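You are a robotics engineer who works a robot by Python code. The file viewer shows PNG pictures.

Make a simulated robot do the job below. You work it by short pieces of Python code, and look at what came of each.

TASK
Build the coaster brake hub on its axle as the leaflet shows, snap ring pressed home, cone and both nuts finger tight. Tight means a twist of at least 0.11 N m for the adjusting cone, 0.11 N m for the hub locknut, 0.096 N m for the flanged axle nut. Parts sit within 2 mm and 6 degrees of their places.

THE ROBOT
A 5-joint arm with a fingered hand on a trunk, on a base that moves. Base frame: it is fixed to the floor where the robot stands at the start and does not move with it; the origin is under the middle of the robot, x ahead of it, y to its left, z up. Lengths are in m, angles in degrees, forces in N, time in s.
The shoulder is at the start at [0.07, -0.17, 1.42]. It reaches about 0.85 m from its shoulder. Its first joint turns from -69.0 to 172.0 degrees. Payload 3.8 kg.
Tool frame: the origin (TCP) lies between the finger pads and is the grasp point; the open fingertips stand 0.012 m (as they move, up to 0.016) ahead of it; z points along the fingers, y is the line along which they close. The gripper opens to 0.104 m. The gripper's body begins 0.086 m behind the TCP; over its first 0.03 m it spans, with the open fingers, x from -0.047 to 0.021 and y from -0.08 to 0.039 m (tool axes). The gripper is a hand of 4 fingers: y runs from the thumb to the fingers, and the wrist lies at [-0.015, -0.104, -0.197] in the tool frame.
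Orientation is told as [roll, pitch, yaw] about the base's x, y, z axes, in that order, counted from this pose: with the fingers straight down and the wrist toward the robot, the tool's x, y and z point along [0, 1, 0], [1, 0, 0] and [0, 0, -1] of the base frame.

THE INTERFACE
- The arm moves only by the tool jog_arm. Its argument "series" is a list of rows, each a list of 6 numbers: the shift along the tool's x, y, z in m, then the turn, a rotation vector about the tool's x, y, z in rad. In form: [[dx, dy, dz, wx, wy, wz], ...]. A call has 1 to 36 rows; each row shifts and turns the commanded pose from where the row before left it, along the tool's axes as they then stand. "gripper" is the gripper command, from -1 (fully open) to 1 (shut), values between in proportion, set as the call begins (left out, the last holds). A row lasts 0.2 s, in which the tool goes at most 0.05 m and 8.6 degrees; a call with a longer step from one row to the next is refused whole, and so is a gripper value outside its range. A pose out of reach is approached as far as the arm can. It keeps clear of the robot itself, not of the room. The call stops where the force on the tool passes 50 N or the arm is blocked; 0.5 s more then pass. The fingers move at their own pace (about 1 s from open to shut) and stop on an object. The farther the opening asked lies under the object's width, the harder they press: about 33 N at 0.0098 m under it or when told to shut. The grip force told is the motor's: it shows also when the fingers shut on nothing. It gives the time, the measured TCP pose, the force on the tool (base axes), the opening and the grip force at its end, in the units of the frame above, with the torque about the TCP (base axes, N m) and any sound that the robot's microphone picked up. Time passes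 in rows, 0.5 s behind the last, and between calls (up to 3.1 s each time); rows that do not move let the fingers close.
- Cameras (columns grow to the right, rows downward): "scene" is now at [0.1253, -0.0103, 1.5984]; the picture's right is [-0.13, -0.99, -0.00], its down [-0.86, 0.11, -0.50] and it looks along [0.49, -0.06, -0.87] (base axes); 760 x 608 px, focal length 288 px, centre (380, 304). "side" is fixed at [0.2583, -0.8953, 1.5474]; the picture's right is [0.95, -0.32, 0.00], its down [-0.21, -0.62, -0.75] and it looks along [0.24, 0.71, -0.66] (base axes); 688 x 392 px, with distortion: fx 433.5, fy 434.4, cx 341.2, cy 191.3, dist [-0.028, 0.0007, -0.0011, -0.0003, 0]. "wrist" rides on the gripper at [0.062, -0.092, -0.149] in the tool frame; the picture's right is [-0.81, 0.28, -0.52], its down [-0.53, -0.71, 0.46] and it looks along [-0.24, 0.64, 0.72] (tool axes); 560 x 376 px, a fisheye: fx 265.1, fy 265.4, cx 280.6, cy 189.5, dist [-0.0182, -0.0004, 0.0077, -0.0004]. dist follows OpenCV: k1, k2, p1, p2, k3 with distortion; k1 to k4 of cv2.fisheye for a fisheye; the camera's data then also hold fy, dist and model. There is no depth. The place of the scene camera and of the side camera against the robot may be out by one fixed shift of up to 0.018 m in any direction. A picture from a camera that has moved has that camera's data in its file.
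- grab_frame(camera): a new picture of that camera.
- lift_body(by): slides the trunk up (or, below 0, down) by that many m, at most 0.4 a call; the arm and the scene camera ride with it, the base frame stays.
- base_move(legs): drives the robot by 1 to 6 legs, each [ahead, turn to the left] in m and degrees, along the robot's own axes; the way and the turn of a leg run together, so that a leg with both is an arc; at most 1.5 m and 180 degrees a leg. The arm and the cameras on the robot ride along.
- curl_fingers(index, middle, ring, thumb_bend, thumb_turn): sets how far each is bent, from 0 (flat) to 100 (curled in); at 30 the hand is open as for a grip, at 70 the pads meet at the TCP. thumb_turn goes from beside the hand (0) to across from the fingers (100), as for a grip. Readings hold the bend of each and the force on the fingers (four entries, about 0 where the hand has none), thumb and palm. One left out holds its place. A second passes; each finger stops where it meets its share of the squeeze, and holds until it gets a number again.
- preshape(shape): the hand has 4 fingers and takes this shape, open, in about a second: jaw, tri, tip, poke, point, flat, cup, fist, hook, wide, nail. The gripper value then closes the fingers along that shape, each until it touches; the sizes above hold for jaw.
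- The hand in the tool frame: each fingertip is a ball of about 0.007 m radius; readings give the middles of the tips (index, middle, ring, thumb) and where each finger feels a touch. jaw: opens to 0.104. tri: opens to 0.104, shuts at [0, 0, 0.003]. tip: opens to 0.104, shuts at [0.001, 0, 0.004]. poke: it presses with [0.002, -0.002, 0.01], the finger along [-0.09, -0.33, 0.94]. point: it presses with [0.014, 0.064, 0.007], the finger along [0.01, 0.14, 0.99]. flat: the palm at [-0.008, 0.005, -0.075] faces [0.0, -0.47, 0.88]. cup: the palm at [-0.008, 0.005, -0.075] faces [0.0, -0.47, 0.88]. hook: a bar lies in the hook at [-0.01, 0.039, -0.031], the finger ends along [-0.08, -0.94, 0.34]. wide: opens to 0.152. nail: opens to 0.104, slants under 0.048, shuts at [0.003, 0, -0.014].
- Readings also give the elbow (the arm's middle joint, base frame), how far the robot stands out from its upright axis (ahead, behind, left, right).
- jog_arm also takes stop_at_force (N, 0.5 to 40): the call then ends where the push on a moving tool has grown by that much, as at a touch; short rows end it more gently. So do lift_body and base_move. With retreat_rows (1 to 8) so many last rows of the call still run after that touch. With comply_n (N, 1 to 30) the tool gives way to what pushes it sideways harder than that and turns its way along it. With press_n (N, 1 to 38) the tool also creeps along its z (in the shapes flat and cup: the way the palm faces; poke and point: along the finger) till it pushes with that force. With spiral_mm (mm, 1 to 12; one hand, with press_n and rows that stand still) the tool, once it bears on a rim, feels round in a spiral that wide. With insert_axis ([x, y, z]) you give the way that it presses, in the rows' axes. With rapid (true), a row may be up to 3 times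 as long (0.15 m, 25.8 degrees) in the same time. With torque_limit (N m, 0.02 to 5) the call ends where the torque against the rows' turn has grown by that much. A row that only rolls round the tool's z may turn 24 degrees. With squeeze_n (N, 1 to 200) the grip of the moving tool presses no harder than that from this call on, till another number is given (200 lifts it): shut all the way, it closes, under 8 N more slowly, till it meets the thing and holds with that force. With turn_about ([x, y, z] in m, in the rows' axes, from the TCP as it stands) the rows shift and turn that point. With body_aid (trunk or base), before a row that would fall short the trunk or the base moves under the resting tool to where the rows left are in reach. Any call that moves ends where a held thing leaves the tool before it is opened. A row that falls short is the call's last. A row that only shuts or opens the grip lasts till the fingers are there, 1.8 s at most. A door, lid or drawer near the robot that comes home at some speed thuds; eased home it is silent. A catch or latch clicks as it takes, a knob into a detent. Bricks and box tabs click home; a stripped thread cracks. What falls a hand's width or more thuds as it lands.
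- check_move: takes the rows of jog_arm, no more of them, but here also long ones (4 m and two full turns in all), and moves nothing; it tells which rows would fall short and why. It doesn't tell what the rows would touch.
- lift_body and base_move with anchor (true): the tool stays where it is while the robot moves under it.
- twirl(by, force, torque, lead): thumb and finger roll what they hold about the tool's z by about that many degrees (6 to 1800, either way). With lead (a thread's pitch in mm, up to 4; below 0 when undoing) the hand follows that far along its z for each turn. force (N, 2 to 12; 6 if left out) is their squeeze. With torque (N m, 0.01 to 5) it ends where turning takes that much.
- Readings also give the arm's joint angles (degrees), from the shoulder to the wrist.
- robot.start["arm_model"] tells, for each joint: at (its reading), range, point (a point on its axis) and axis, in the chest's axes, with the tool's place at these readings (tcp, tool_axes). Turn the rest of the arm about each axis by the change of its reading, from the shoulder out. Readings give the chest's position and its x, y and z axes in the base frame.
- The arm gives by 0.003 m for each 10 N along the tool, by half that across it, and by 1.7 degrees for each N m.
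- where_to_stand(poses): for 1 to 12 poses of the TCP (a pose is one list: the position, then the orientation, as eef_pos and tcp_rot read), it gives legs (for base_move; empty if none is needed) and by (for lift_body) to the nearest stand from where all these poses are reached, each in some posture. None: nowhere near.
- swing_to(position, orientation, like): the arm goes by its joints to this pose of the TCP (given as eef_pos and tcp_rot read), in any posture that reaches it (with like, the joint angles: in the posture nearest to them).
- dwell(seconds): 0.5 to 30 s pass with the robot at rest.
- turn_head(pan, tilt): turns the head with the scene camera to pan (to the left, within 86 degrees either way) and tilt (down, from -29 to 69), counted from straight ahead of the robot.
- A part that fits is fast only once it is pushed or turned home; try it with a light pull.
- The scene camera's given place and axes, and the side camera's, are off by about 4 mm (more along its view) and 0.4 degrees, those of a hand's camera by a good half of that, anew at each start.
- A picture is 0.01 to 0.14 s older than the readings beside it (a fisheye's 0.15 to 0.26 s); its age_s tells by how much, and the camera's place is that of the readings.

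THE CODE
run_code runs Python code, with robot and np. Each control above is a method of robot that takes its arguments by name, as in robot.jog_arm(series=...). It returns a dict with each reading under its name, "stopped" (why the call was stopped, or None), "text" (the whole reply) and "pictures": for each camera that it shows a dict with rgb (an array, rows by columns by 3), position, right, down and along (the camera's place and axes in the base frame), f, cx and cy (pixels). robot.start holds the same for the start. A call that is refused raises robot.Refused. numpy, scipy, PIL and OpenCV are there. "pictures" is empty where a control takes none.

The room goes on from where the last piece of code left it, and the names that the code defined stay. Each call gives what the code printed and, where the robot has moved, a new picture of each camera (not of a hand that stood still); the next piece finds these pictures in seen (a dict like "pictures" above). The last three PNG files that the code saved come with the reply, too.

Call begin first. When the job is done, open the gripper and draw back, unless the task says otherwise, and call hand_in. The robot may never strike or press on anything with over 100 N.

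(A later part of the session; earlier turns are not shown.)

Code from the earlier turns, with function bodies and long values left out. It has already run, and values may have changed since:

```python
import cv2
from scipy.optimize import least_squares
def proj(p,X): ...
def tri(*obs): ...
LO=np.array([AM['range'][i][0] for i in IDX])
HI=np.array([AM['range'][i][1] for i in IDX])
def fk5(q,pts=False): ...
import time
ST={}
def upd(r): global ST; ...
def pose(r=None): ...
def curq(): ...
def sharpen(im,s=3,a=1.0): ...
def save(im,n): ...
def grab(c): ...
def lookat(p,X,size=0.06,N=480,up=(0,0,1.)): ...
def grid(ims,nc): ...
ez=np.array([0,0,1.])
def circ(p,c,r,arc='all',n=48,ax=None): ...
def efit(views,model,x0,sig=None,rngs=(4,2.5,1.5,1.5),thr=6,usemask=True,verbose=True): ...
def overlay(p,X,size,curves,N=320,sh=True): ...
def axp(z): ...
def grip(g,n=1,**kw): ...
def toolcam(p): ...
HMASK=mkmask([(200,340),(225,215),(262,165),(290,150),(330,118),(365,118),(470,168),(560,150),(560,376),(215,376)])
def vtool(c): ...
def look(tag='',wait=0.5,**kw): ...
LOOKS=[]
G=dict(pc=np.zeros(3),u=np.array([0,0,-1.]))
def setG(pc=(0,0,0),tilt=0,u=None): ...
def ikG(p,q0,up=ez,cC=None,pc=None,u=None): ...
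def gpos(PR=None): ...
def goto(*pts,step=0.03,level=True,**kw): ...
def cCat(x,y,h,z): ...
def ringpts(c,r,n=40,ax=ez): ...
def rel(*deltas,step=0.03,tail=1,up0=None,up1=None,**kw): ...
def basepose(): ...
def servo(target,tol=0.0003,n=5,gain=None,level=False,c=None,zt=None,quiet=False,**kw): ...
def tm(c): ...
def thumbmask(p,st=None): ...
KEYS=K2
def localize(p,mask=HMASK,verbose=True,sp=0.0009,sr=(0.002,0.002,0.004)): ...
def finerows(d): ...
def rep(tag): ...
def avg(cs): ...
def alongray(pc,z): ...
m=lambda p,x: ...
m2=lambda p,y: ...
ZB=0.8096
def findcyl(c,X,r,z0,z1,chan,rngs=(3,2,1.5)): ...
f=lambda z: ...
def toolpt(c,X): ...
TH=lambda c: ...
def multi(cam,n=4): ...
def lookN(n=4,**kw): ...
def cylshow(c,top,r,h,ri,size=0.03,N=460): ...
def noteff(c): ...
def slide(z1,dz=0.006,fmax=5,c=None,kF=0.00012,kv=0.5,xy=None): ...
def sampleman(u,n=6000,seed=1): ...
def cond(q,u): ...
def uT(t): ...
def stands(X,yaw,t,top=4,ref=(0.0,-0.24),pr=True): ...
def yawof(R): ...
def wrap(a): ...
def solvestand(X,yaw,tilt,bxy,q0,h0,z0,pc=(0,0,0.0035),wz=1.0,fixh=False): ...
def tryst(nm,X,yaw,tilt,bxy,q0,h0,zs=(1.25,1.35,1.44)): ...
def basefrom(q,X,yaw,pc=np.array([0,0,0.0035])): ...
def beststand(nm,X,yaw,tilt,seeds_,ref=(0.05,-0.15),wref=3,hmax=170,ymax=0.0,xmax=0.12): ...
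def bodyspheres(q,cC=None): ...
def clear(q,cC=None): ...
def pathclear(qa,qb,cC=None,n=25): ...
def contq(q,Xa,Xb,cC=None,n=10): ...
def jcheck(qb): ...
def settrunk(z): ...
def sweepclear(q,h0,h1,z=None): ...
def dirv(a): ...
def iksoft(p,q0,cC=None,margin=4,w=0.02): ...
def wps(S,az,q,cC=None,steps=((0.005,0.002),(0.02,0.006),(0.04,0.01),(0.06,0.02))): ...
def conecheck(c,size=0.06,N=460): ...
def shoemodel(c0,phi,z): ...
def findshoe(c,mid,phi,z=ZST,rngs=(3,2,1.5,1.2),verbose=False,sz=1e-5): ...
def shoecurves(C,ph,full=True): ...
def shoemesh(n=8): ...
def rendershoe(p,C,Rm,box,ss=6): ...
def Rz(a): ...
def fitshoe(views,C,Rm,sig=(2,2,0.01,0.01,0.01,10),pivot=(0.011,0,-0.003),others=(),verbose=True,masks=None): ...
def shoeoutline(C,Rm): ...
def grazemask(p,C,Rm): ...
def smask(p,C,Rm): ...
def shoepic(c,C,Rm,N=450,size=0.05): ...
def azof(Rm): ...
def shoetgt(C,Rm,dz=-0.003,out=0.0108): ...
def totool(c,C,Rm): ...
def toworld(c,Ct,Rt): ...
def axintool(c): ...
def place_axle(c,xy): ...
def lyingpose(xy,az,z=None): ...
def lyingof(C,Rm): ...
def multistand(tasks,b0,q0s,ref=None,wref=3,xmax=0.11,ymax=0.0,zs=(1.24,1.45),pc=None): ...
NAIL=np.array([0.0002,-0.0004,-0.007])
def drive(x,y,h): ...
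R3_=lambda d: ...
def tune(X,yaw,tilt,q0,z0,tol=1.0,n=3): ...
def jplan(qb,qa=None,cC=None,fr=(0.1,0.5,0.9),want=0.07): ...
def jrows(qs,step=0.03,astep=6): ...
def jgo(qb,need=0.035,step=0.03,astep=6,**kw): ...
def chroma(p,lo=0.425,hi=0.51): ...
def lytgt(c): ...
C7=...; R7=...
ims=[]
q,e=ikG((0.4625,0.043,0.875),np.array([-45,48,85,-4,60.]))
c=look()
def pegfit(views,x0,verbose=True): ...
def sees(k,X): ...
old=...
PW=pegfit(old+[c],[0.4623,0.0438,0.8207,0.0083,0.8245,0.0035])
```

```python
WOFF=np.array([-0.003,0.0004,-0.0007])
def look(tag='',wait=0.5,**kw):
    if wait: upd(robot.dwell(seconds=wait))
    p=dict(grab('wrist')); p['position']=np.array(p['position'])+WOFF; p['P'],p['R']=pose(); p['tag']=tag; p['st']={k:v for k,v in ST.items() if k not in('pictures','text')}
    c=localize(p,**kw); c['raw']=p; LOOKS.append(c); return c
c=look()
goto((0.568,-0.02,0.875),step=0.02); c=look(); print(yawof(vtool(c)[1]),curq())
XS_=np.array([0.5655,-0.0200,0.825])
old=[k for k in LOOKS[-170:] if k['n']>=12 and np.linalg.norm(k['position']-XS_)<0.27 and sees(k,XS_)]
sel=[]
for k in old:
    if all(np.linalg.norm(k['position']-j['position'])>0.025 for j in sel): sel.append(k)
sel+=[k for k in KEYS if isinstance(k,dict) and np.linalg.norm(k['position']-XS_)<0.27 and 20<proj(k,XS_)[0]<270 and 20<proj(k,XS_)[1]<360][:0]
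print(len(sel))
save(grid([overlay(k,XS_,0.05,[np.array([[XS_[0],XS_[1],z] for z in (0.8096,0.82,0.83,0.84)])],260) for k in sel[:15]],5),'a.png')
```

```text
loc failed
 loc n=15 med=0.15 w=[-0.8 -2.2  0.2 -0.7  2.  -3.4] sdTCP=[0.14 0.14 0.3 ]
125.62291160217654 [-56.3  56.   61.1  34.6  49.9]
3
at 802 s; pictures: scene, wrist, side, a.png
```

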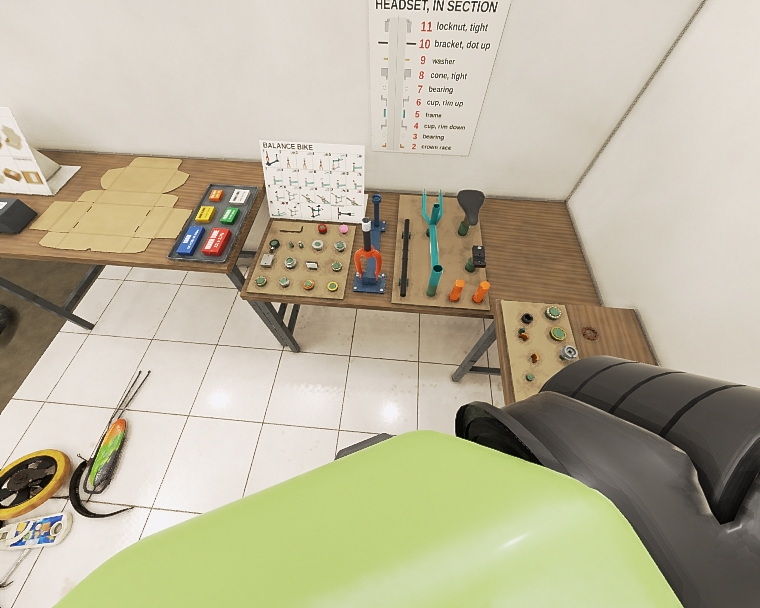

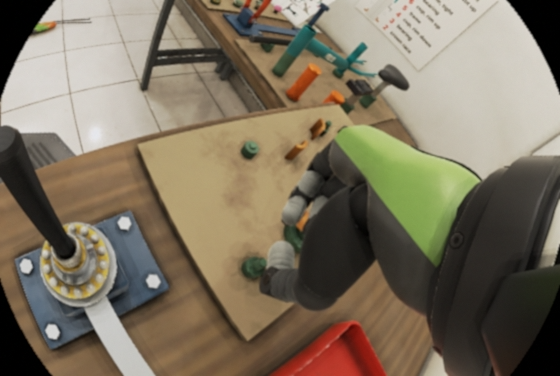

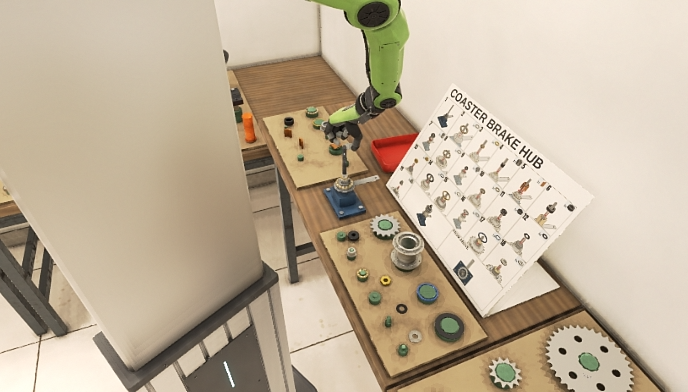

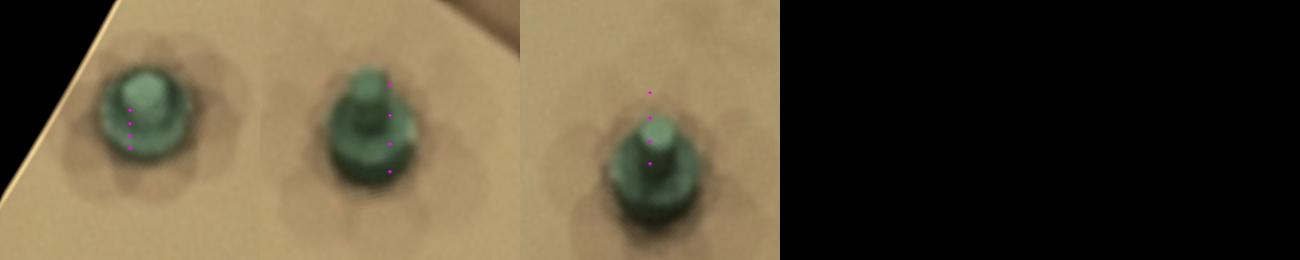

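```python
def lookray(p,X,size,N,u,v):
    X=np.array(X,float); d=X-p['position']; d/=np.linalg.norm(d); rr=np.cross(d,ez); rr/=np.linalg.norm(rr); dn=np.cross(d,rr)
    return proj(p,X+(u-(N-1)/2)*size/N*rr+(v-(N-1)/2)*size/N*dn)
T_=tri(*[(k,lookray(k,XS_,0.05,260,*uv)) for k,uv in zip(sel,((145,90),(108,83),(137,132)))]); print(T_)
T_=np.array(T_[0] if isinstance(T_,tuple) else T_)
m=lambda p,x:[(circ(p,[x[0],x[1],x[2]],x[3],(100,260)),None),(circ(p,[x[0],x[1],ZB],x[3],'near'),None),(circ(p,[x[0],x[1],x[2]],x[3],(-60,60)),None),(circ(p,[x[0],x[1],x[4]],x[5]),None)]
PS=efit([tm(k) for k in sel],m,[T_[0],T_[1],0.8212,0.0083,T_[2],0.0035],sig=[.002,.002,.001,.0005,.002,.0005],rngs=(2,1.5,1.2),thr=3)
save(grid([overlay(k,np.r_[PS[:2],0.825],0.04,[ringpts(PS[:3],PS[3],30),ringpts(np.r_[PS[:2],PS[4]],PS[5],16)],330) for k in sel+[c]],4),'a.png')
```

```text
(array([ 0.5712, -0.0198,  0.835 ]), [array([ 0.1, -0.5]), array([-0. , -0.1]), array([ 0.3, -0.4])])
  fit [571.07 -19.76 820.14   8.18 834.85   3.47] sd [0.03 0.04 0.13 0.04 0.09 0.04] n 265/321 med 0.20px
at 802 s; pictures: a.png
```

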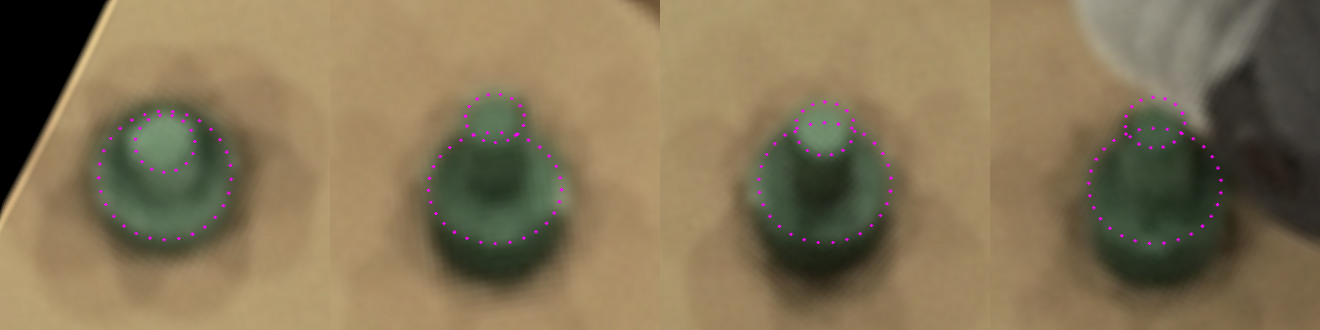

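```python
grip(0.55,n=2); print(ST['opening'])
PSH=np.array([PS[0],PS[1],0.8206])
c=servo(PSH+[0,0,0.006],tol=0.0006,quiet=True)
c=servo(PSH+[0,0,-0.0012],tol=0.0005,zt=0.0004,quiet=True)
r=grip(1,n=3,squeeze_n=2); print(r['text']); c=look(); print(np.round(toolpt(c,PSH)*1000,2)); print({k:v for k,v in ST.items() if k not in('pictures','text')})
save(overlay(c,PSH,0.05,[ringpts(PSH,0.0082,30)],500),'a.png')
```

```text
0.0233
  servo 2: err mm [-0.51  0.12 -0.71] tilt deg [ 0.06 -0.02] n 27 F [0.2, 1.1, -0.7] 
  servo 1: err mm [ 0.28  0.23 -0.17] tilt deg [0.14 0.04] n 27 F [-0.6, -0.5, 0.6] 
time: 809.5
eef_pos: [0.5752, -0.0177, 0.8113]
tcp_rot: [0.1, -0.1, 102.8]
ft_force: [-0.5, 1.7, 0.9]
mean force: [-0.13, 1.45, 0.85]
ft_torque: [0.02, -0.03, -0.02]
opening: 0.012
grip_force: 2.5
shape: nail
bend: [74.0, 95.0, 97.0, 50.0, 100.0]
finger forces: [2.7, 0.1, 0.0, 0.0, 0.2, 0.0]
fingertips: [[0.0034, 0.0129, -0.0132], [-0.0087, -0.0041, -0.0508], [-0.0247, -0.0062, -0.0592], [0.0031, -0.0146, -0.0152]]
touch: [[0.0033, 0.0084, -0.0093], -, -, -]
joint angles: [-45.0, 46.0, 0.0, 52.8, 0.0, 24.5, 57.7]
elbow: [0.5144, -0.2267, 1.2514]
joints allow a turn about the tool's z of: [0.0, 0.0]
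trunk travel left (down, up): [-0.892, 0.048]
robot x, y, heading: [0.113, -0.3562, 118.0]
stands out: [0.272, 0.272, 0.309, 0.619]
chest position: [0.1118, -0.3549, 1.4387]
chest axes: [[-0.4691, 0.8832, -0.0003], [-0.8832, -0.4691, 0.0003], [0.0001, 0.0004, 1.0]]
head pan, tilt: [-19.9, 60.1]
 loc n=27 med=0.22 w=[-0.2 -0.6  1.2 -0.3 -0.9 -3.4] sdTCP=[0.05 0.08 0.18]
[-0.04 -1.65 -7.76]
{'stopped': None, 'time': 810.0, 'eef_pos': [0.5752, -0.0178, 0.8113], 'tcp_rot': [0.1, -0.1, 102.8], 'ft_force': [-0.7, 3.3, 1.0], 'mean force': [-0.24, 2.62, 1.01], 'ft_torque': [-0.03, -0.02, -0.02], 'opening': 0.012, 'grip_force': 1.6, 'shape': 'nail', 'bend': [74.0, 95.0, 97.0, 50.0, 100.0], 'finger forces': [2.9, 0.0, 0.0, 0.0, 0.1, 0.1], 'fingertips': [[0.0034, 0.0129, -0.0132], [-0.0087, -0.0041, -0.0508], [-0.0247, -0.0062, -0.0592], [0.0031, -0.0146, -0.0152]], 'touch': [[0.0038, 0.0087, -0.0084], None, None, None], 'joint angles': [-45.0, 46.0, 0.0, 52.8, 0.0, 24.5, 57.7], 'elbow': [0.514, -0.2275, 1.2512], 'trunk travel left (down, up)': [-0.892, 0.048], 'robot x, y, heading': [0.113, -0.3562, 118.0], 'stands out': [0.272, 0.272, 0.309, 0.619], 'chest position': [0.1118, -0.3549, 1.4387], 'chest axes': [[-0.469, 0.8832, -0.0003], [-0.8832, -0.469, 0.0003], [0.0001, 0.0005, 1.0]], 'head pan, tilt': [-19.9, 60.1]}
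at 810 s; pictures: scene, wrist, side, a.png
```

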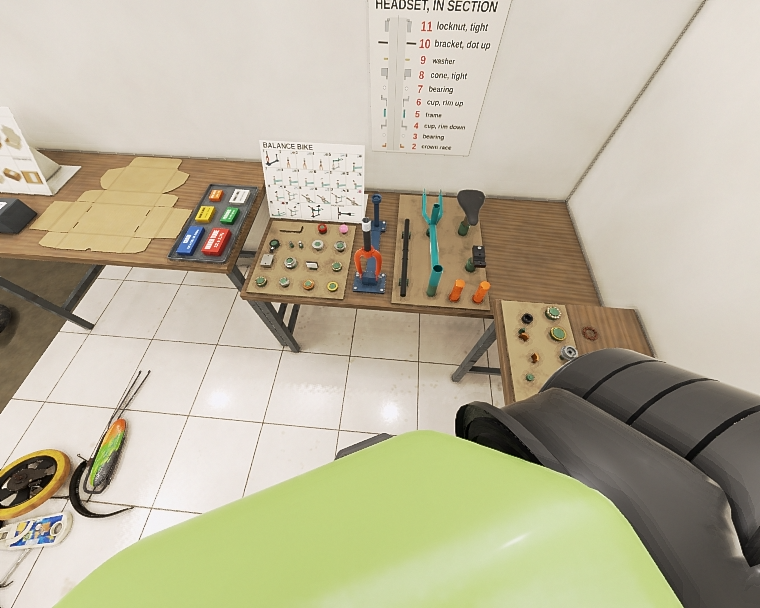

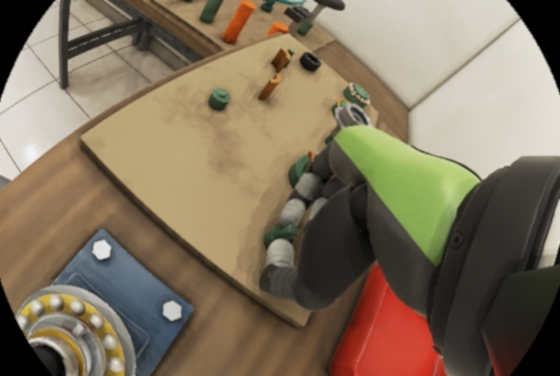

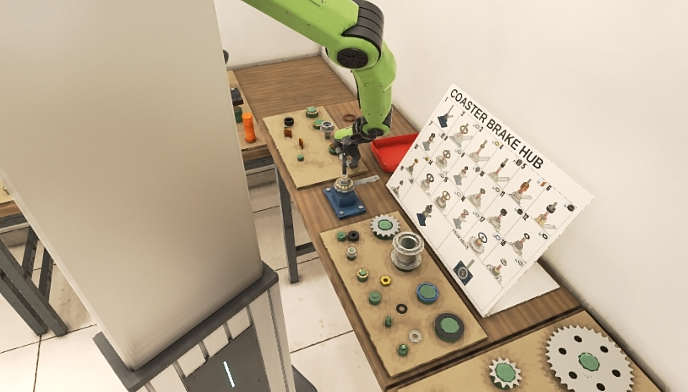

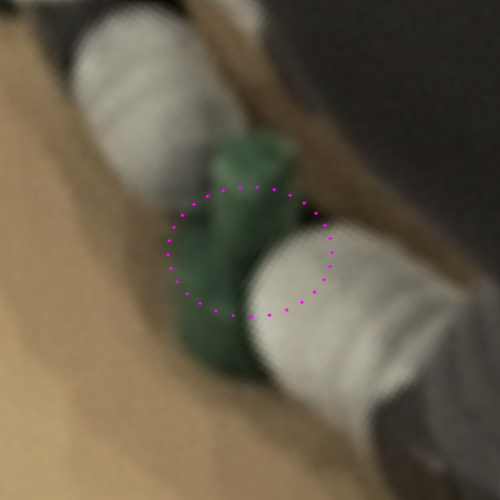

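```python
for i,k in enumerate(LOOKS):
    s=k['st']
    if s.get('touch') and (s['time']>690 or s['shape']=='nail' and i%5==0):
        T=np.array(s['fingertips']); print(i,s['time'],s['shape'],s['opening'],s['finger forces'][0],s['finger forces'][4],'idx',None if s['touch'][0] is None else np.round(np.array(s['touch'][0])*1000,1),np.round(T[0]*1000,1),'th',None if s['touch'][3] is None else np.round(np.array(s['touch'][3])*1000,1),np.round(T[3]*1000,1))
```

```text
60 278.3 nail 0.0116 3.6 3.6 idx [ 1.9  8.4 -6.8] [  4.   12.5 -12.7] th [  2.3 -11.2  -6.9] [  3.  -16.4 -14.2]
65 283.1 nail 0.0116 3.7 3.7 idx [ 2.4  7.9 -6.9] [  4.   12.5 -12.7] th [  2.3 -10.8  -6.1] [  3.  -16.4 -14.2]
70 289.0 nail 0.0116 3.8 3.7 idx [ 1.4  8.1 -7.7] [  4.   12.5 -12.7] th [  1.6 -10.5  -6.9] [  3.  -16.4 -14.2]
75 293.6 nail 0.0116 3.9 3.8 idx [ 1.8  8.5 -6.5] [  4.   12.5 -12.7] th [  1.7 -11.4  -7. ] [  3.  -16.4 -14.2]
80 299.0 nail 0.0116 3.8 3.8 idx [ 1.3  7.6 -7.2] [  4.   12.5 -12.7] th [  2.6 -11.2  -7.1] [  3.  -16.4 -14.2]
85 303.9 nail 0.0116 3.9 4.0 idx [ 3.2  7.8 -6.5] [  4.   12.5 -12.7] th [  2.1 -10.5  -7. ] [  3.  -16.4 -14.2]
90 309.1 nail 0.0116 3.8 3.9 idx [ 1.8  7.7 -7.5] [  4.   12.5 -12.7] th [  2.1 -11.2  -7. ] [  3.  -16.4 -14.2]
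95 314.1 nail 0.0116 3.9 3.9 idx [ 1.6  8.4 -6.9] [  4.   12.5 -12.7] th [  2.5 -10.9  -6.7] [  3.  -16.4 -14.2]
100 319.1 nail 0.0116 3.8 3.9 idx [ 1.8  8.8 -6.9] [  4.   12.5 -12.7] th [  1.9 -10.9  -6.2] [  3.  -16.4 -14.2]
105 324.3 nail 0.0126 5.5 4.5 idx [ 2.8  7.9 -8. ] [  2.9  13.1 -14. ] th [  2.8 -10.9  -6.6] [  2.  -15.4 -14.1]
110 329.8 nail 0.0116 4.2 2.7 idx [ 0.5  9.3 -7.4] [  3.5  13.5 -13. ] th [  1.8 -10.1  -6.7] [  1.5 -14.9 -14.9]
115 338.3 nail 0.0131 6.7 4.9 idx [ 0.4  8.9 -8.3] [  4.2  12.6 -13.4] th [ 0.5 -9.7 -7.3] [  1.9 -15.4 -14.4]
283 704.8 nail 0.0228 7.0 4.1 idx [  3.8  13.7 -11.4] [  3.1  17.3 -14.2] th [  1.  -13.6 -15.3] [  2.5 -17.8 -14.2]
284 706.0 nail 0.0223 3.2 3.2 idx [  1.7  13.6 -14.6] [  1.6  18.4 -13.7] th [  1.8 -13.7 -15.6] [  2.5 -17.8 -14.2]
285 710.1 nail 0.0214 3.8 3.7 idx [  3.1  12.5 -14.4] [  3.2  17.8 -14.4] th [  3.  -13.9 -13.6] [  1.9 -18.7 -15.1]
286 714.2 nail 0.0207 3.6 3.4 idx [  1.6  13.2 -12.9] [  1.4  17.8 -12.7] th [  2.9 -13.2 -12.9] [  1.9 -18.7 -15.1]
287 715.5 nail 0.0207 3.5 3.4 idx [  2.   13.4 -13.4] [  1.4  17.8 -12.7] th [  3.  -12.9 -13.4] [  1.9 -18.7 -15.1]
288 716.5 nail 0.0207 3.5 3.4 idx [  1.6  12.6 -13.3] [  1.4  17.8 -12.7] th [  2.6 -13.6 -12.8] [  1.9 -18.7 -15.1]
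289 717.5 nail 0.021 4.4 4.3 idx [  3.3  13.2 -14.2] [  3.2  17.2 -14.4] th [  2.9 -13.3 -12.9] [  1.9 -18.7 -15.1]
290 718.7 nail 0.0212 4.8 4.4 idx [  3.1  13.4 -14.1] [  3.2  17.2 -14.4] th [  2.8 -12.7 -13.7] [  1.9 -18.7 -15.1]
291 720.0 nail 0.0218 5.8 4.4 idx [  3.   12.8 -13.2] [  3.2  17.2 -14.4] th [  2.2 -13.2 -15.4] [  1.9 -18.7 -15.1]
311 780.2 tip 0.0189 3.8 3.6 idx [-0.6 11.5  5.4] [ 0.6 15.4  4.3] th [ -0.3 -13.5   4.6] [  0.2 -18.8   3.2]
312 781.5 tip 0.0187 3.5 3.2 idx [-0.3 10.8  4.5] [ 1.3 15.5  4.2] th [ -1.4 -12.5   5. ] [  0.2 -18.8   3.2]
313 783.3 tip 0.0043 2.1 2.1 idx [-1.9  5.   8.8] [2.3 6.8 2.4] th [-4.3 -7.2  8.9] [ 1.4 -8.4  2.1]
323 810.0 nail 0.012 2.9 0.1 idx [ 3.8  8.7 -8.4] [  3.4  12.9 -13.2] th None [  3.1 -14.6 -15.2]
at 810 s; pictures: none, as the robot has not moved
```

```python
def touches(n=5):
    A=[];B=[];F=[]
    for i in range(n):
        r=upd(robot.dwell(seconds=0.5)); t=r.get('touch') or [None]*4
        if t[0] is not None: A.append(t[0])
        if t[3] is not None: B.append(t[3])
        F.append(r['mean force'])
    f=lambda v:np.round(np.mean(v,0)*1000,1) if len(v) else None
    return f(A),f(B),np.round(pose()[1].T@np.mean(F,0),1)
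SC=[]
def probe(dx,h,y=-0.0028):
    grip(0.55,n=2); G['pc']=np.array([dx,y,-0.007-h]); servo(PSH,tol=0.0006,zt=0.0003,n=4,quiet=True)
    grip(1,n=3,squeeze_n=3); a,b,F=touches(); c=look(wait=0,verbose=False); tp=np.round(toolpt(c,PSH)*1000,2); T=np.round(np.array(ST['fingertips'])*1000,1)
    print('peg',tp,'open',ST['opening'],'ff',ST['finger forces'][0],ST['finger forces'][4],'idx',a,T[0],'th',b,T[3],'Ftool',F); SC.append((tp,ST['opening'],a,b,T,F))
for dx,h in ((0,0.0),(0,0.0008),(0.003,0.0005),(0.0055,0.0005),(-0.003,0.0005),(-0.0055,0.0005),(0,-0.0008)): probe(dx,h)
grip(0.55,n=2)
```

```text
servo 4: err mm [ 0.17 -0.29 -0.06] tilt deg [ 0.15 -0.06] n 27 F [-0.4, -1.4, 0.0] 
peg [-0.11 -2.92 -6.46] open 0.0109 ff 3.0 4.3 idx [ 2.8  5.9 -7.1] [  2.5  11.5 -13.3] th [  2.2 -11.   -8.1] [  3.3 -16.3 -14. ] Ftool [ 0.5 -1.1 -1.8]
  servo 4: err mm [ 0.19  0.14 -0.15] tilt deg [ 0.07 -0.07] n 28 F [0.5, -0.4, 0.3] 
peg [-0.26 -2.53 -7.42] open 0.0119 ff 2.9 4.3 idx [ 2.8  7.4 -8.1] [  2.6  11.8 -13. ] th [  2.  -10.2  -8.3] [  2.1 -16.  -15.2] Ftool [ 0.4 -1.1 -1.2]
  servo 4: err mm [-0.15 -0.04  0.56] tilt deg [ 0.05 -0.25] n 28 F [-0.7, 0.2, -0.1] 
peg [ 3.26 -2.73 -7.56] open 0.0106 ff 3.6 4.0 idx [ 4.9  6.  -8.1] [  2.9  10.6 -12.9] th [  6.  -11.1  -8. ] [  2.1 -15.5 -14.3] Ftool [-0.2 -0.3 -2.2]
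  servo 4: err mm [ 0.37 -0.25 -0.4 ] tilt deg [ 0.13 -0.1 ] n 27 F [-0.9, 0.2, -0.4] 
peg [ 5.58 -2.89 -6.82] open 0.0093 ff 4.2 4.4 idx [ 6.6  5.9 -7. ] [  3.4  10.6 -12.7] th [  7.8 -11.4  -7.9] [  1.9 -15.7 -15.3] Ftool [-1.4 -0.5 -1.6]
  servo 3: err mm [0.06 0.16 0.06] tilt deg [ 0.09 -0.07] n 26 F [-0.8, -1.1, 0.3] 
peg [-2.99 -2.33 -7.18] open 0.0115 ff 3.7 5.3 idx [-0.2  6.7 -7.1] [  2.4  12.1 -12.3] th [  0.1 -10.   -8.2] [  1.6 -15.6 -14.6] Ftool [ 0.2 -1.4 -1.8]
  servo 4: err mm [-0.75 -0.72 -0.41] tilt deg [0.09 0.01] n 26 F [-0.7, 0.1, 0.1] 
peg [-5.02 -3.25 -6.77] open 0.0109 ff 4.9 5.1 idx [-1.2  5.9 -6.7] [  3.3  11.1 -13.6] th [ -1.1 -11.1  -7.2] [  2.5 -16.3 -14.9] Ftool [ 2.1 -0.6 -1.3]
  servo 4: err mm [-0.92 -0.12  0.32] tilt deg [ 0.08 -0.16] n 27 F [-0.2, -0.6, -0.3] 
peg [ 0.85 -2.6  -6.24] open 0.011 ff 4.0 5.0 idx [ 4.   6.7 -6.9] [  3.2  10.8 -12.3] th [  3.3 -10.9  -7.9] [  1.7 -16.2 -14.6] Ftool [ 0.1 -0.6 -1.4]
at 882 s; pictures: scene, wrist, side
```

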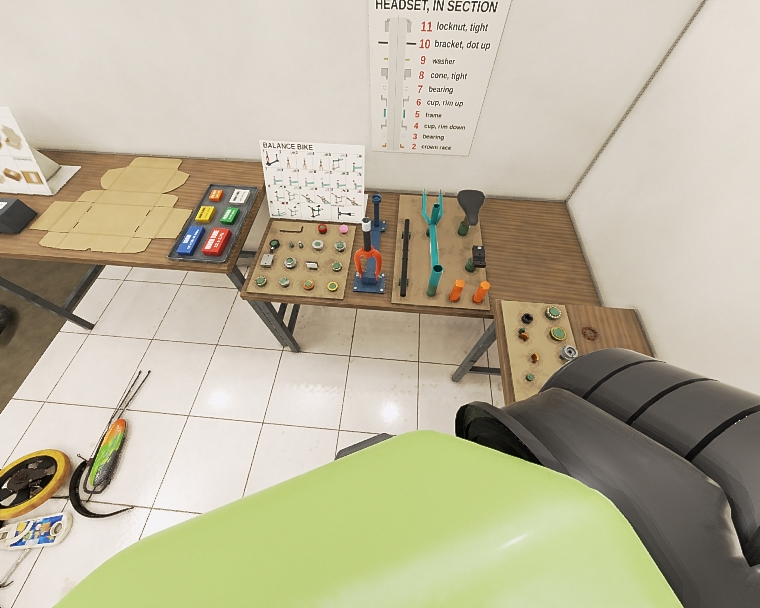

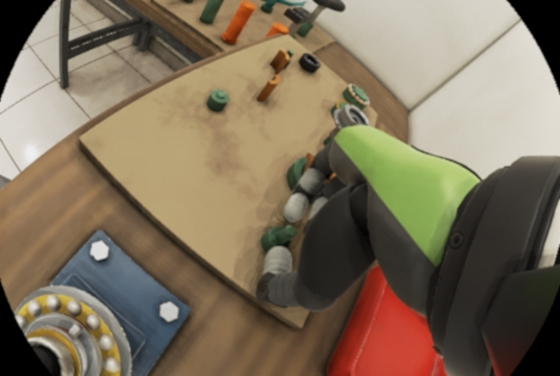

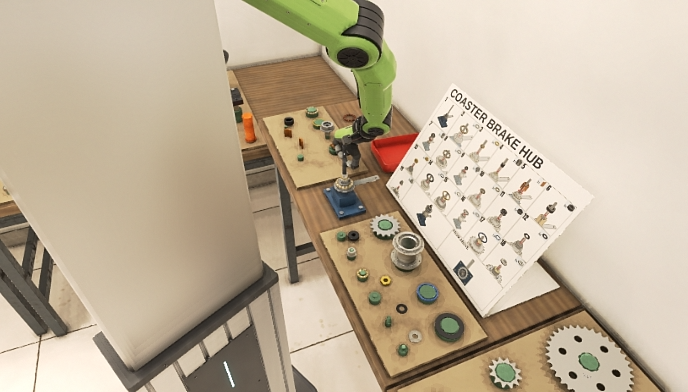

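```python
setG(NAIL,0); rel((0,0,0.03),step=0.01); rel((0,0,0.02)); grip(0.3,n=2)
VS=[]
for X in ((0.585,0.02,0.875),(0.60,0.045,0.875),(0.575,0.06,0.89)):
    goto(X,step=0.02); VS.append(look())
VS2=[k for k in LOOKS[314:322] if k['n']>=10 and sees(k,lyingof(C7,R7)[0]+[0,0,0.012])]; print(len(VS2))
C8,R8=C7,R7
for k in range(3): C8,R8=fitshoe(VS+VS2,C8,R8,sig=(1,3,3,10,5,10),pivot=(0.011,0,-0.0126))
print(lyingof(C8,R8),np.round(R8,3)); 
for sg in(1,-1): print('corner',np.round(C8+R8@np.array([0.0101,sg*0.0118,-0.005]),4))
save(grid([shoepic(k,C8,R8,330,0.05) for k in (VS+VS2)[:4]],2),'a.png')
```

```text
loc n=29 med=0.18 w=[-0.6 -0.8  0.7 -0.7  0.4 -1.5] sdTCP=[0.11 0.14 0.22]
 loc n=25 med=0.26 w=[-1.1 -0.5 -0.  -1.9  0.2 -0.1] sdTCP=[0.12 0.17 0.27]
 loc n=29 med=0.27 w=[ 0.8  0.4  0.2 -1.5 -1.  -2.1] sdTCP=[0.15 0.18 0.27]
0
   shoe fit [-1.55 -1.16  0.78 -5.18  5.06 -4.46] sd [0.36 0.19 0.11 0.53 0.95 0.52] cost 143.2
   shoe fit [-0.27 -0.17  0.04  0.15 -0.02  0.31] sd [0.35 0.23 0.08 0.54 1.02 0.51] cost 139.3
   shoe fit [-0.69 -0.4   0.09 -0.23  0.75  0.44] sd [0.4  0.25 0.08 0.56 1.02 0.56] cost 137.3
(array([0.5673, 0.0481, 0.819 ]), np.float64(17.56690668819122)) [[-0.117  0.295  0.948]
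 [ 0.027 -0.954  0.3  ]
 [ 0.993  0.06   0.104]]
corner [0.5768 0.0394 0.8306]
corner [0.5698 0.0619 0.8291]
at 889 s; pictures: scene, wrist, side, a.png
```

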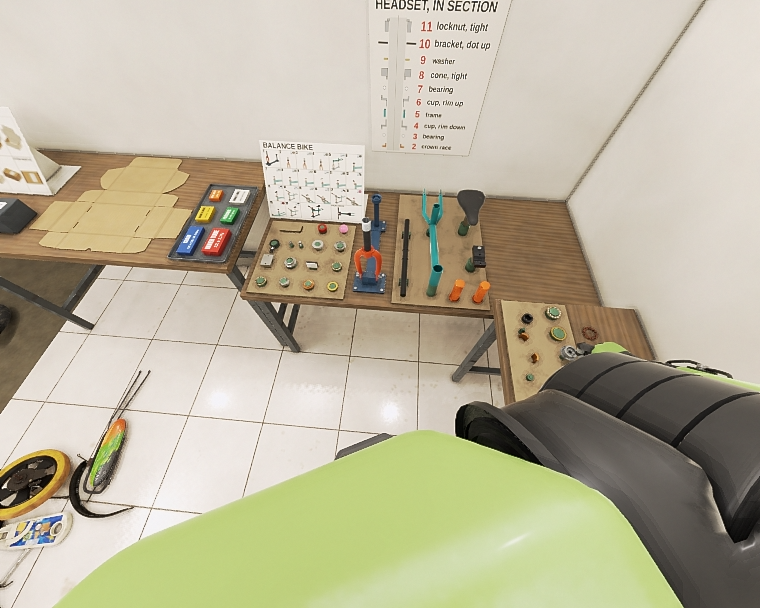

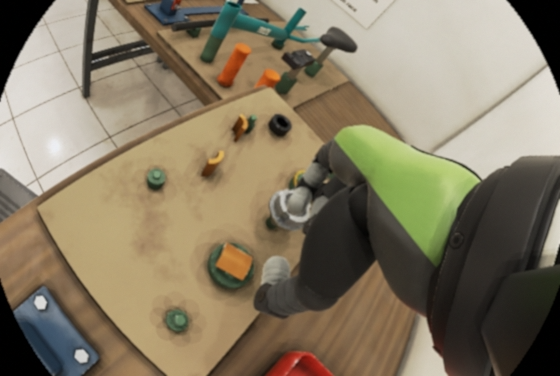

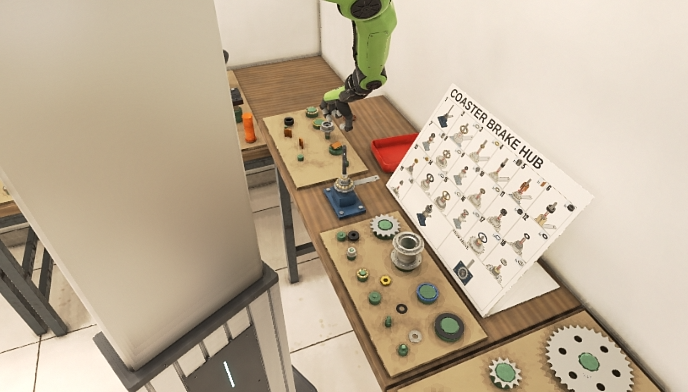

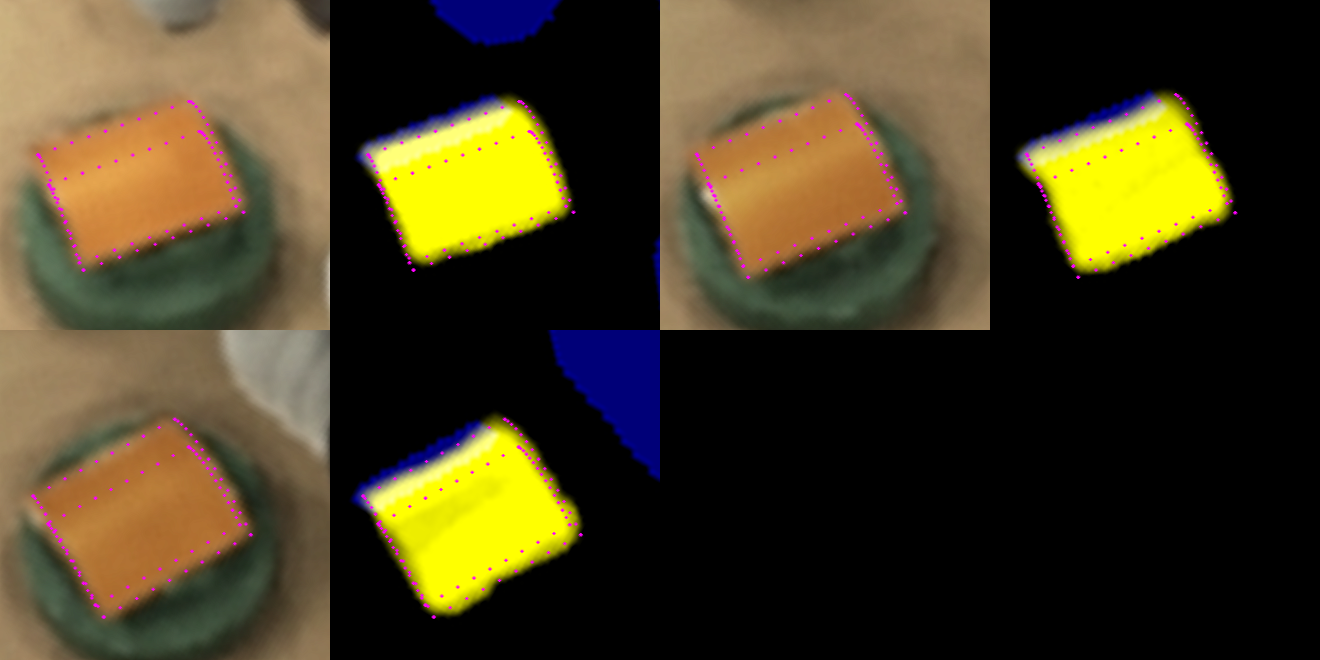

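```python
C8,R8=lyingpose((0.5662,0.0473),19,0.8284)
for k in range(2): C8,R8=fitshoe(VS,C8,R8,sig=(.01,3,3,10,.01,.01),pivot=(0.011,0,-0.0126))
m8,a8=lyingof(C8,R8); print(m8,a8)
for v in VS: fitshoe([v],C8,R8,sig=(.01,3,3,10,.01,.01),pivot=(0.011,0,-0.0126))
NP=np.array([0.0005,-0.0018,-0.006]); setG(NP,35)
T8=C8+R8@np.array([0.0101,0,-0.005]); print(T8)
bx,by,bh=basepose()
for tl in (35,32):
    qf,_,zf,ef=solvestand(T8-WOFF,a8+90,tl,(bx,by),[-52,67,38,70,98],bh,1.27,pc=NP,wz=0.01,fixh=True); print(tl,np.round(qf),zf,ef,R3_(clear(qf,cCat(bx,by,bh,zf))),cond(qf,uT(tl)))
save(grid([shoepic(k,C8,R8,330,0.05) for k in VS],2),'a.png')
```

```text
shoe fit [ 0.    0.33 -0.43  0.75  0.    0.  ] sd [0.01 0.06 0.07 0.44 0.01 0.01] cost 228.2
   shoe fit [ 0.   -0.    0.   -0.38  0.    0.  ] sd [0.01 0.07 0.07 0.44 0.01 0.01] cost 223.2
[0.5659 0.0469 0.8215] 19.37087655411368
   shoe fit [ 0.   -0.12  0.06  0.06  0.    0.  ] sd [0.01 0.11 0.12 0.83 0.01 0.01] cost 49.3
   shoe fit [ 0.    0.03 -0.07  0.5   0.    0.  ] sd [0.01 0.1  0.11 0.74 0.01 0.01] cost 102.4
   shoe fit [0.   0.05 0.03 0.34 0.   0.  ] sd [0.01 0.11 0.11 0.72 0.01 0.01] cost 75.0
[0.5731 0.0494 0.8316]
35 [-53.  69.  41.  72.  97.] 1.2585177560780885 9.671010192598895e-06 {'axle': 0.104, 'table': -0.01, 'left': 0.247, 'fork': 0.575, 'shell': 0.271, 'driver': -0.003, 'leaf': 0.055, 'wall': 0.069} 3.9292886517651686
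32 [-54.  68.  43.  68.  94.] 1.2727720976572745 9.719185299106762e-06 {'axle': 0.111, 'table': -0.01, 'left': 0.247, 'fork': 0.575, 'shell': 0.275, 'driver': -0.004, 'leaf': 0.058, 'wall': 0.077} 3.9478229930836193
at 889 s; pictures: a.png
```

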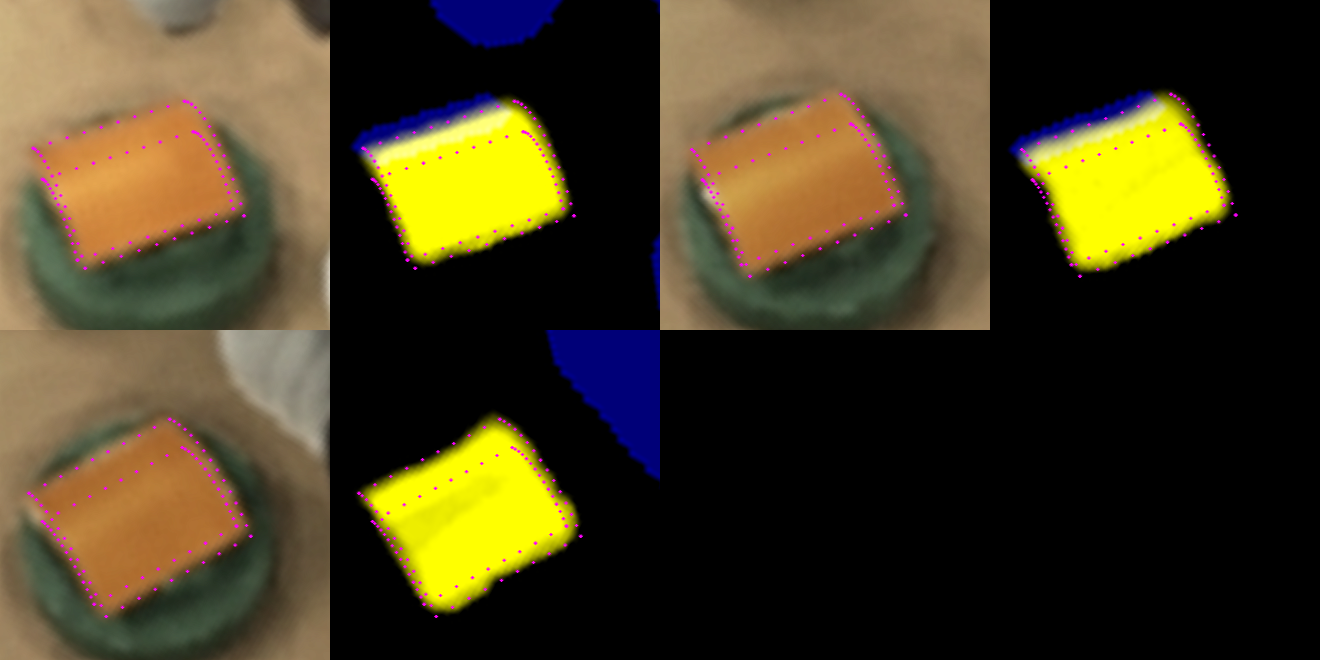

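```python
grip(0.44,n=2); c=look(); print(ST['opening'],ST['fingertips'])
def planeview(c,x=0.001,y0=-0.07,y1=0.08,z0=-0.10,z1=0.02,ppm=5000):
    tc=toolcam(c); Y,Z=np.meshgrid(np.arange(y0,y1,1/ppm),np.arange(z0,z1,1/ppm))
    uv=proj(tc,np.c_[np.full(Y.size,x),Y.ravel(),Z.ravel()]).reshape(*Y.shape,2).astype(np.float32)
    im=cv2.remap(np.asarray(c['rgb']).astype(np.uint8),uv[...,0],uv[...,1],cv2.INTER_CUBIC); im=np.clip(255*(im/255.)**0.7,0,255).astype(np.uint8)
    for y in np.arange(-0.06,0.08,0.02): cv2.line(im,(int((y-y0)*ppm),0),(int((y-y0)*ppm),im.shape[0]),(255,255,0),1); cv2.putText(im,f'{y*1000:.0f}',(int((y-y0)*ppm)+2,12),0,0.45,(255,255,0))
    for z in np.arange(-0.08,0.02,0.02): cv2.line(im,(0,int((z-z0)*ppm)),(im.shape[1],int((z-z0)*ppm)),(255,255,0),1); cv2.putText(im,f'{z*1000:.0f}',(2,int((z-z0)*ppm)-2),0,0.45,(255,255,0))
    return im
save(planeview(c),'a.png')
s=grab('side'); save(sharpen(lookat(s,gpos()[0]+[0,0,0.04],0.22,600),4),'b.png')
robot.turn_head(pan=-70,tilt=50); s=grab('scene'); save(sharpen(lookat(s,gpos()[0]+[0,0,0.04],0.25,600),4),'c.png')
```

```text
loc n=28 med=0.26 w=[ 0.5  0.5  0.1 -1.5 -0.6 -2. ] sdTCP=[0.15 0.18 0.27]
0.0291 [[0.0023, 0.0215, -0.0143], [-0.009, -0.0045, -0.0469], [-0.0244, -0.0067, -0.055], [0.0021, -0.0229, -0.0154]]
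at 893 s; pictures: scene, wrist, side, a.png, b.png, c.png
```

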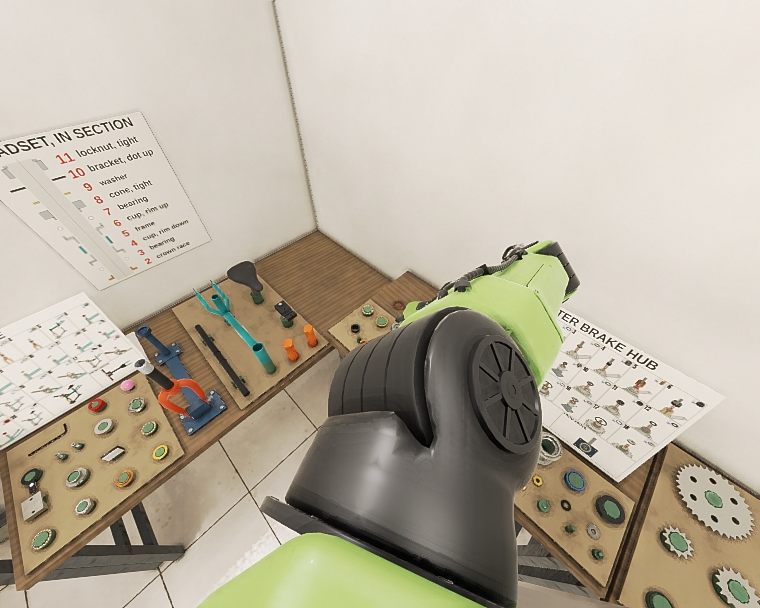

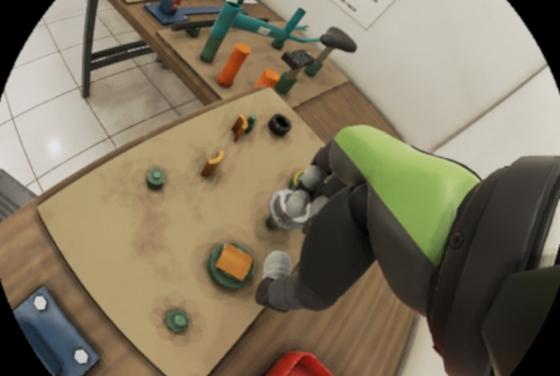

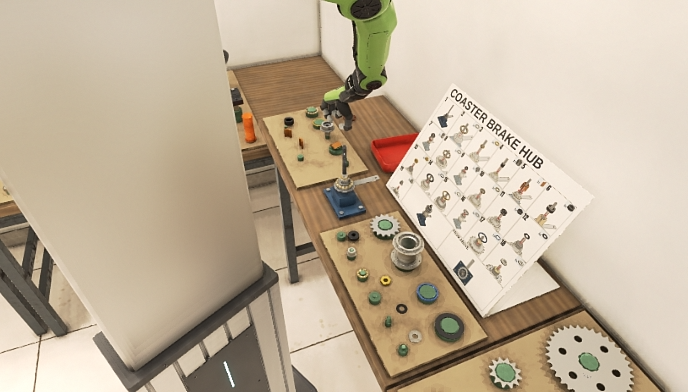

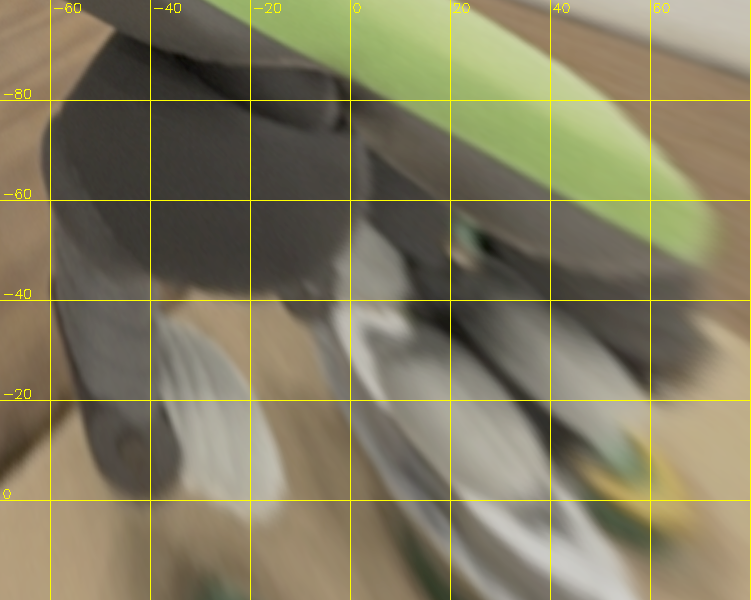

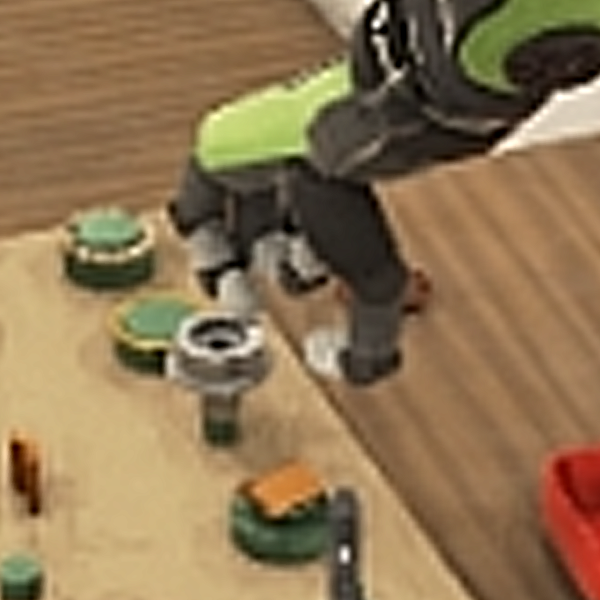

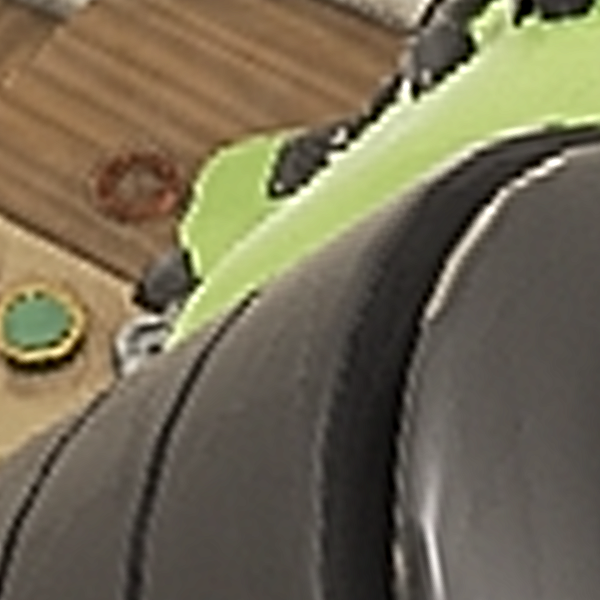

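```python
robot.turn_head(pan=-20,tilt=60); upd(robot.dwell(seconds=0.5))
HANDS=np.array([[0,0.022,-0.014,0.008],[0,-0.022,-0.014,0.008],[0.003,0.036,-0.022,0.008],[0.005,0.048,-0.04,0.009],[0,-0.044,-0.014,0.009],[0,-0.045,-0.06,0.018],
  [-0.012,0.005,-0.041,0.008],[-0.012,0.03,-0.04,0.009],[-0.029,0.03,-0.044,0.009],[-0.028,0.004,-0.045,0.008],[0.01,0.028,-0.085,0.014],[-0.033,0.022,-0.08,0.014],[-0.012,-0.035,-0.11,0.035],[-0.015,-0.07,-0.15,0.042],[0.062,-0.092,-0.149,0.022]])
def multistand2(tasks,b0,q0s,z0s,ref=None,wref=3,xmax=0.11,ymax=0.0,zs=(1.22,1.46),pc=None,samez=False,pr=True):
    """common base x,y,heading; a trunk height for each task"""
    pc=NP if pc is None else pc; ref=np.array(b0[:2] if ref is None else ref); pen=lambda v:max(0,v)
    def f(v):
        o=[pen(v[0]/100-xmax)*400,pen(v[1]/100-ymax)*400,*((v[:2]/100-ref)*wref)]
        for k,(X,yaw,w,u) in enumerate(tasks):
            q=v[3+6*k:8+6*k]; z=v[8+6*k]/100; c,C=cCat(v[0]/100,v[1]/100,v[2],z); P,R,pts=fk5(q,True); P=c+C@(P+R@pc); R=C@R
            o+=[*((P-X)*1000),*((R@u-ez)*300),wrap(yawof(R)-yaw)*w,*(np.maximum(0,np.maximum(LO+10-q,q-HI+10))*0.4),pen(0-q[1])*0.5,pen(25-q[2])*0.3,pen(1.06-z-pts[2][2])*200,pen(z-zs[1])*300,pen(zs[0]-z)*300,min(cond(q,u),30)*0.3]
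        return np.array(o)
    r=least_squares(f,np.r_[b0[0]*100,b0[1]*100,b0[2],np.ravel([np.r_[q,z*100] for q,z in zip(q0s,z0s)])],max_nfev=50); v=r.x; b=np.r_[v[0]/100,v[1]/100,v[2]]; Q_=v[3:].reshape(-1,6)
    if pr:
      print('stand',np.round(b,3),'cost',round(r.cost,1))
      for q,t in zip(Q_,tasks):
        cC=cCat(*b,q[5]/100); d=clear(q[:5],cC); print('   q',np.round(q[:5]),'z',round(q[5]/100,3),'yaw',round(yawof(cC[1]@fk5(q[:5])[1]),1),'cond',round(cond(q[:5],t[3]),1),{k:round(float(x),3) for k,x in d.items() if x<0.05 and k!='table'})
    return b,Q_,r.cost
S1=np.array([0.4575,0.1618,0.833]); S2=np.array([0.4806,0.1002,0.833]); seat=lambda s,z=0.891:axp(z)+0.0101*dirv(s)
t0=time.time()
print('shoe1->32'); multistand2([(S1,147,2,uT(18)),(seat(32.5),122.5,2,uT(18))],(0.08,-0.45,120),[[-45,70,55,45,80],[-55,57,46,47,70]],[1.3,1.42],ymax=-0.2)
print('shoe2->32'); multistand2([(S2,97,2,uT(18)),(seat(32.5),122.5,2,uT(18))],(0.08,-0.45,115),[[-35,50,60,10,85],[-55,57,46,47,70]],[1.4,1.42],ymax=-0.2)
print('shoe2->272'); multistand2([(S2,97,2,uT(18)),(seat(272.5),2.5,2,uT(18))],(0.0,-0.25,80),[[-35,40,70,10,60],[-50,40,100,-30,110]],[1.35,1.44])
print('shoe1->272'); multistand2([(S1,147,2,uT(18)),(seat(272.5),2.5,2,uT(18))],(0.0,-0.25,100),[[-45,70,55,45,60],[-50,40,100,-30,130]],[1.25,1.44])
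print(time.time()-t0)
```

```text
shoe1->32
stand [  0.11   -0.406 134.408] cost 4.7
   q [-59.  80.  39.  73.  80.] z 1.22 yaw 146.9 cond 5.4 {'driver': 0.031}
   q [-58.  39.  37.  63.  59.] z 1.458 yaw 122.5 cond 7.1 {'axle': 0.011}
shoe2->32
stand [  0.11   -0.469 133.873] cost 2.9
   q [-45.  61.  45.  34. 100.] z 1.35 yaw 97.0 cond 5.3 {'driver': 0.01}
   q [-57.  45.  39.  61.  65.] z 1.443 yaw 122.5 cond 5.9 {'axle': 0.011}
shoe2->272
stand [  0.098  -0.548 124.395] cost 4.2
   q [-49.  85.  53.  33. 118.] z 1.22 yaw 97.0 cond 7.7 {'driver': 0.01}
   q [-53.  49.  91. -59. 163.] z 1.46 yaw 2.5 cond 4.7 {'axle': 0.011}
shoe1->272
stand [  0.13   -0.455 131.196] cost 342.2
   q [-56.  88.  41.  70.  87.] z 1.186 yaw 144.4 cond 5.5 {'driver': 0.031}
   q [-76.  53. 113. -71. 189.] z 1.4 yaw -4.0 cond 5.4 {'axle': 0.009}
6.959952116012573
at 895 s; pictures: scene, wrist, side
```

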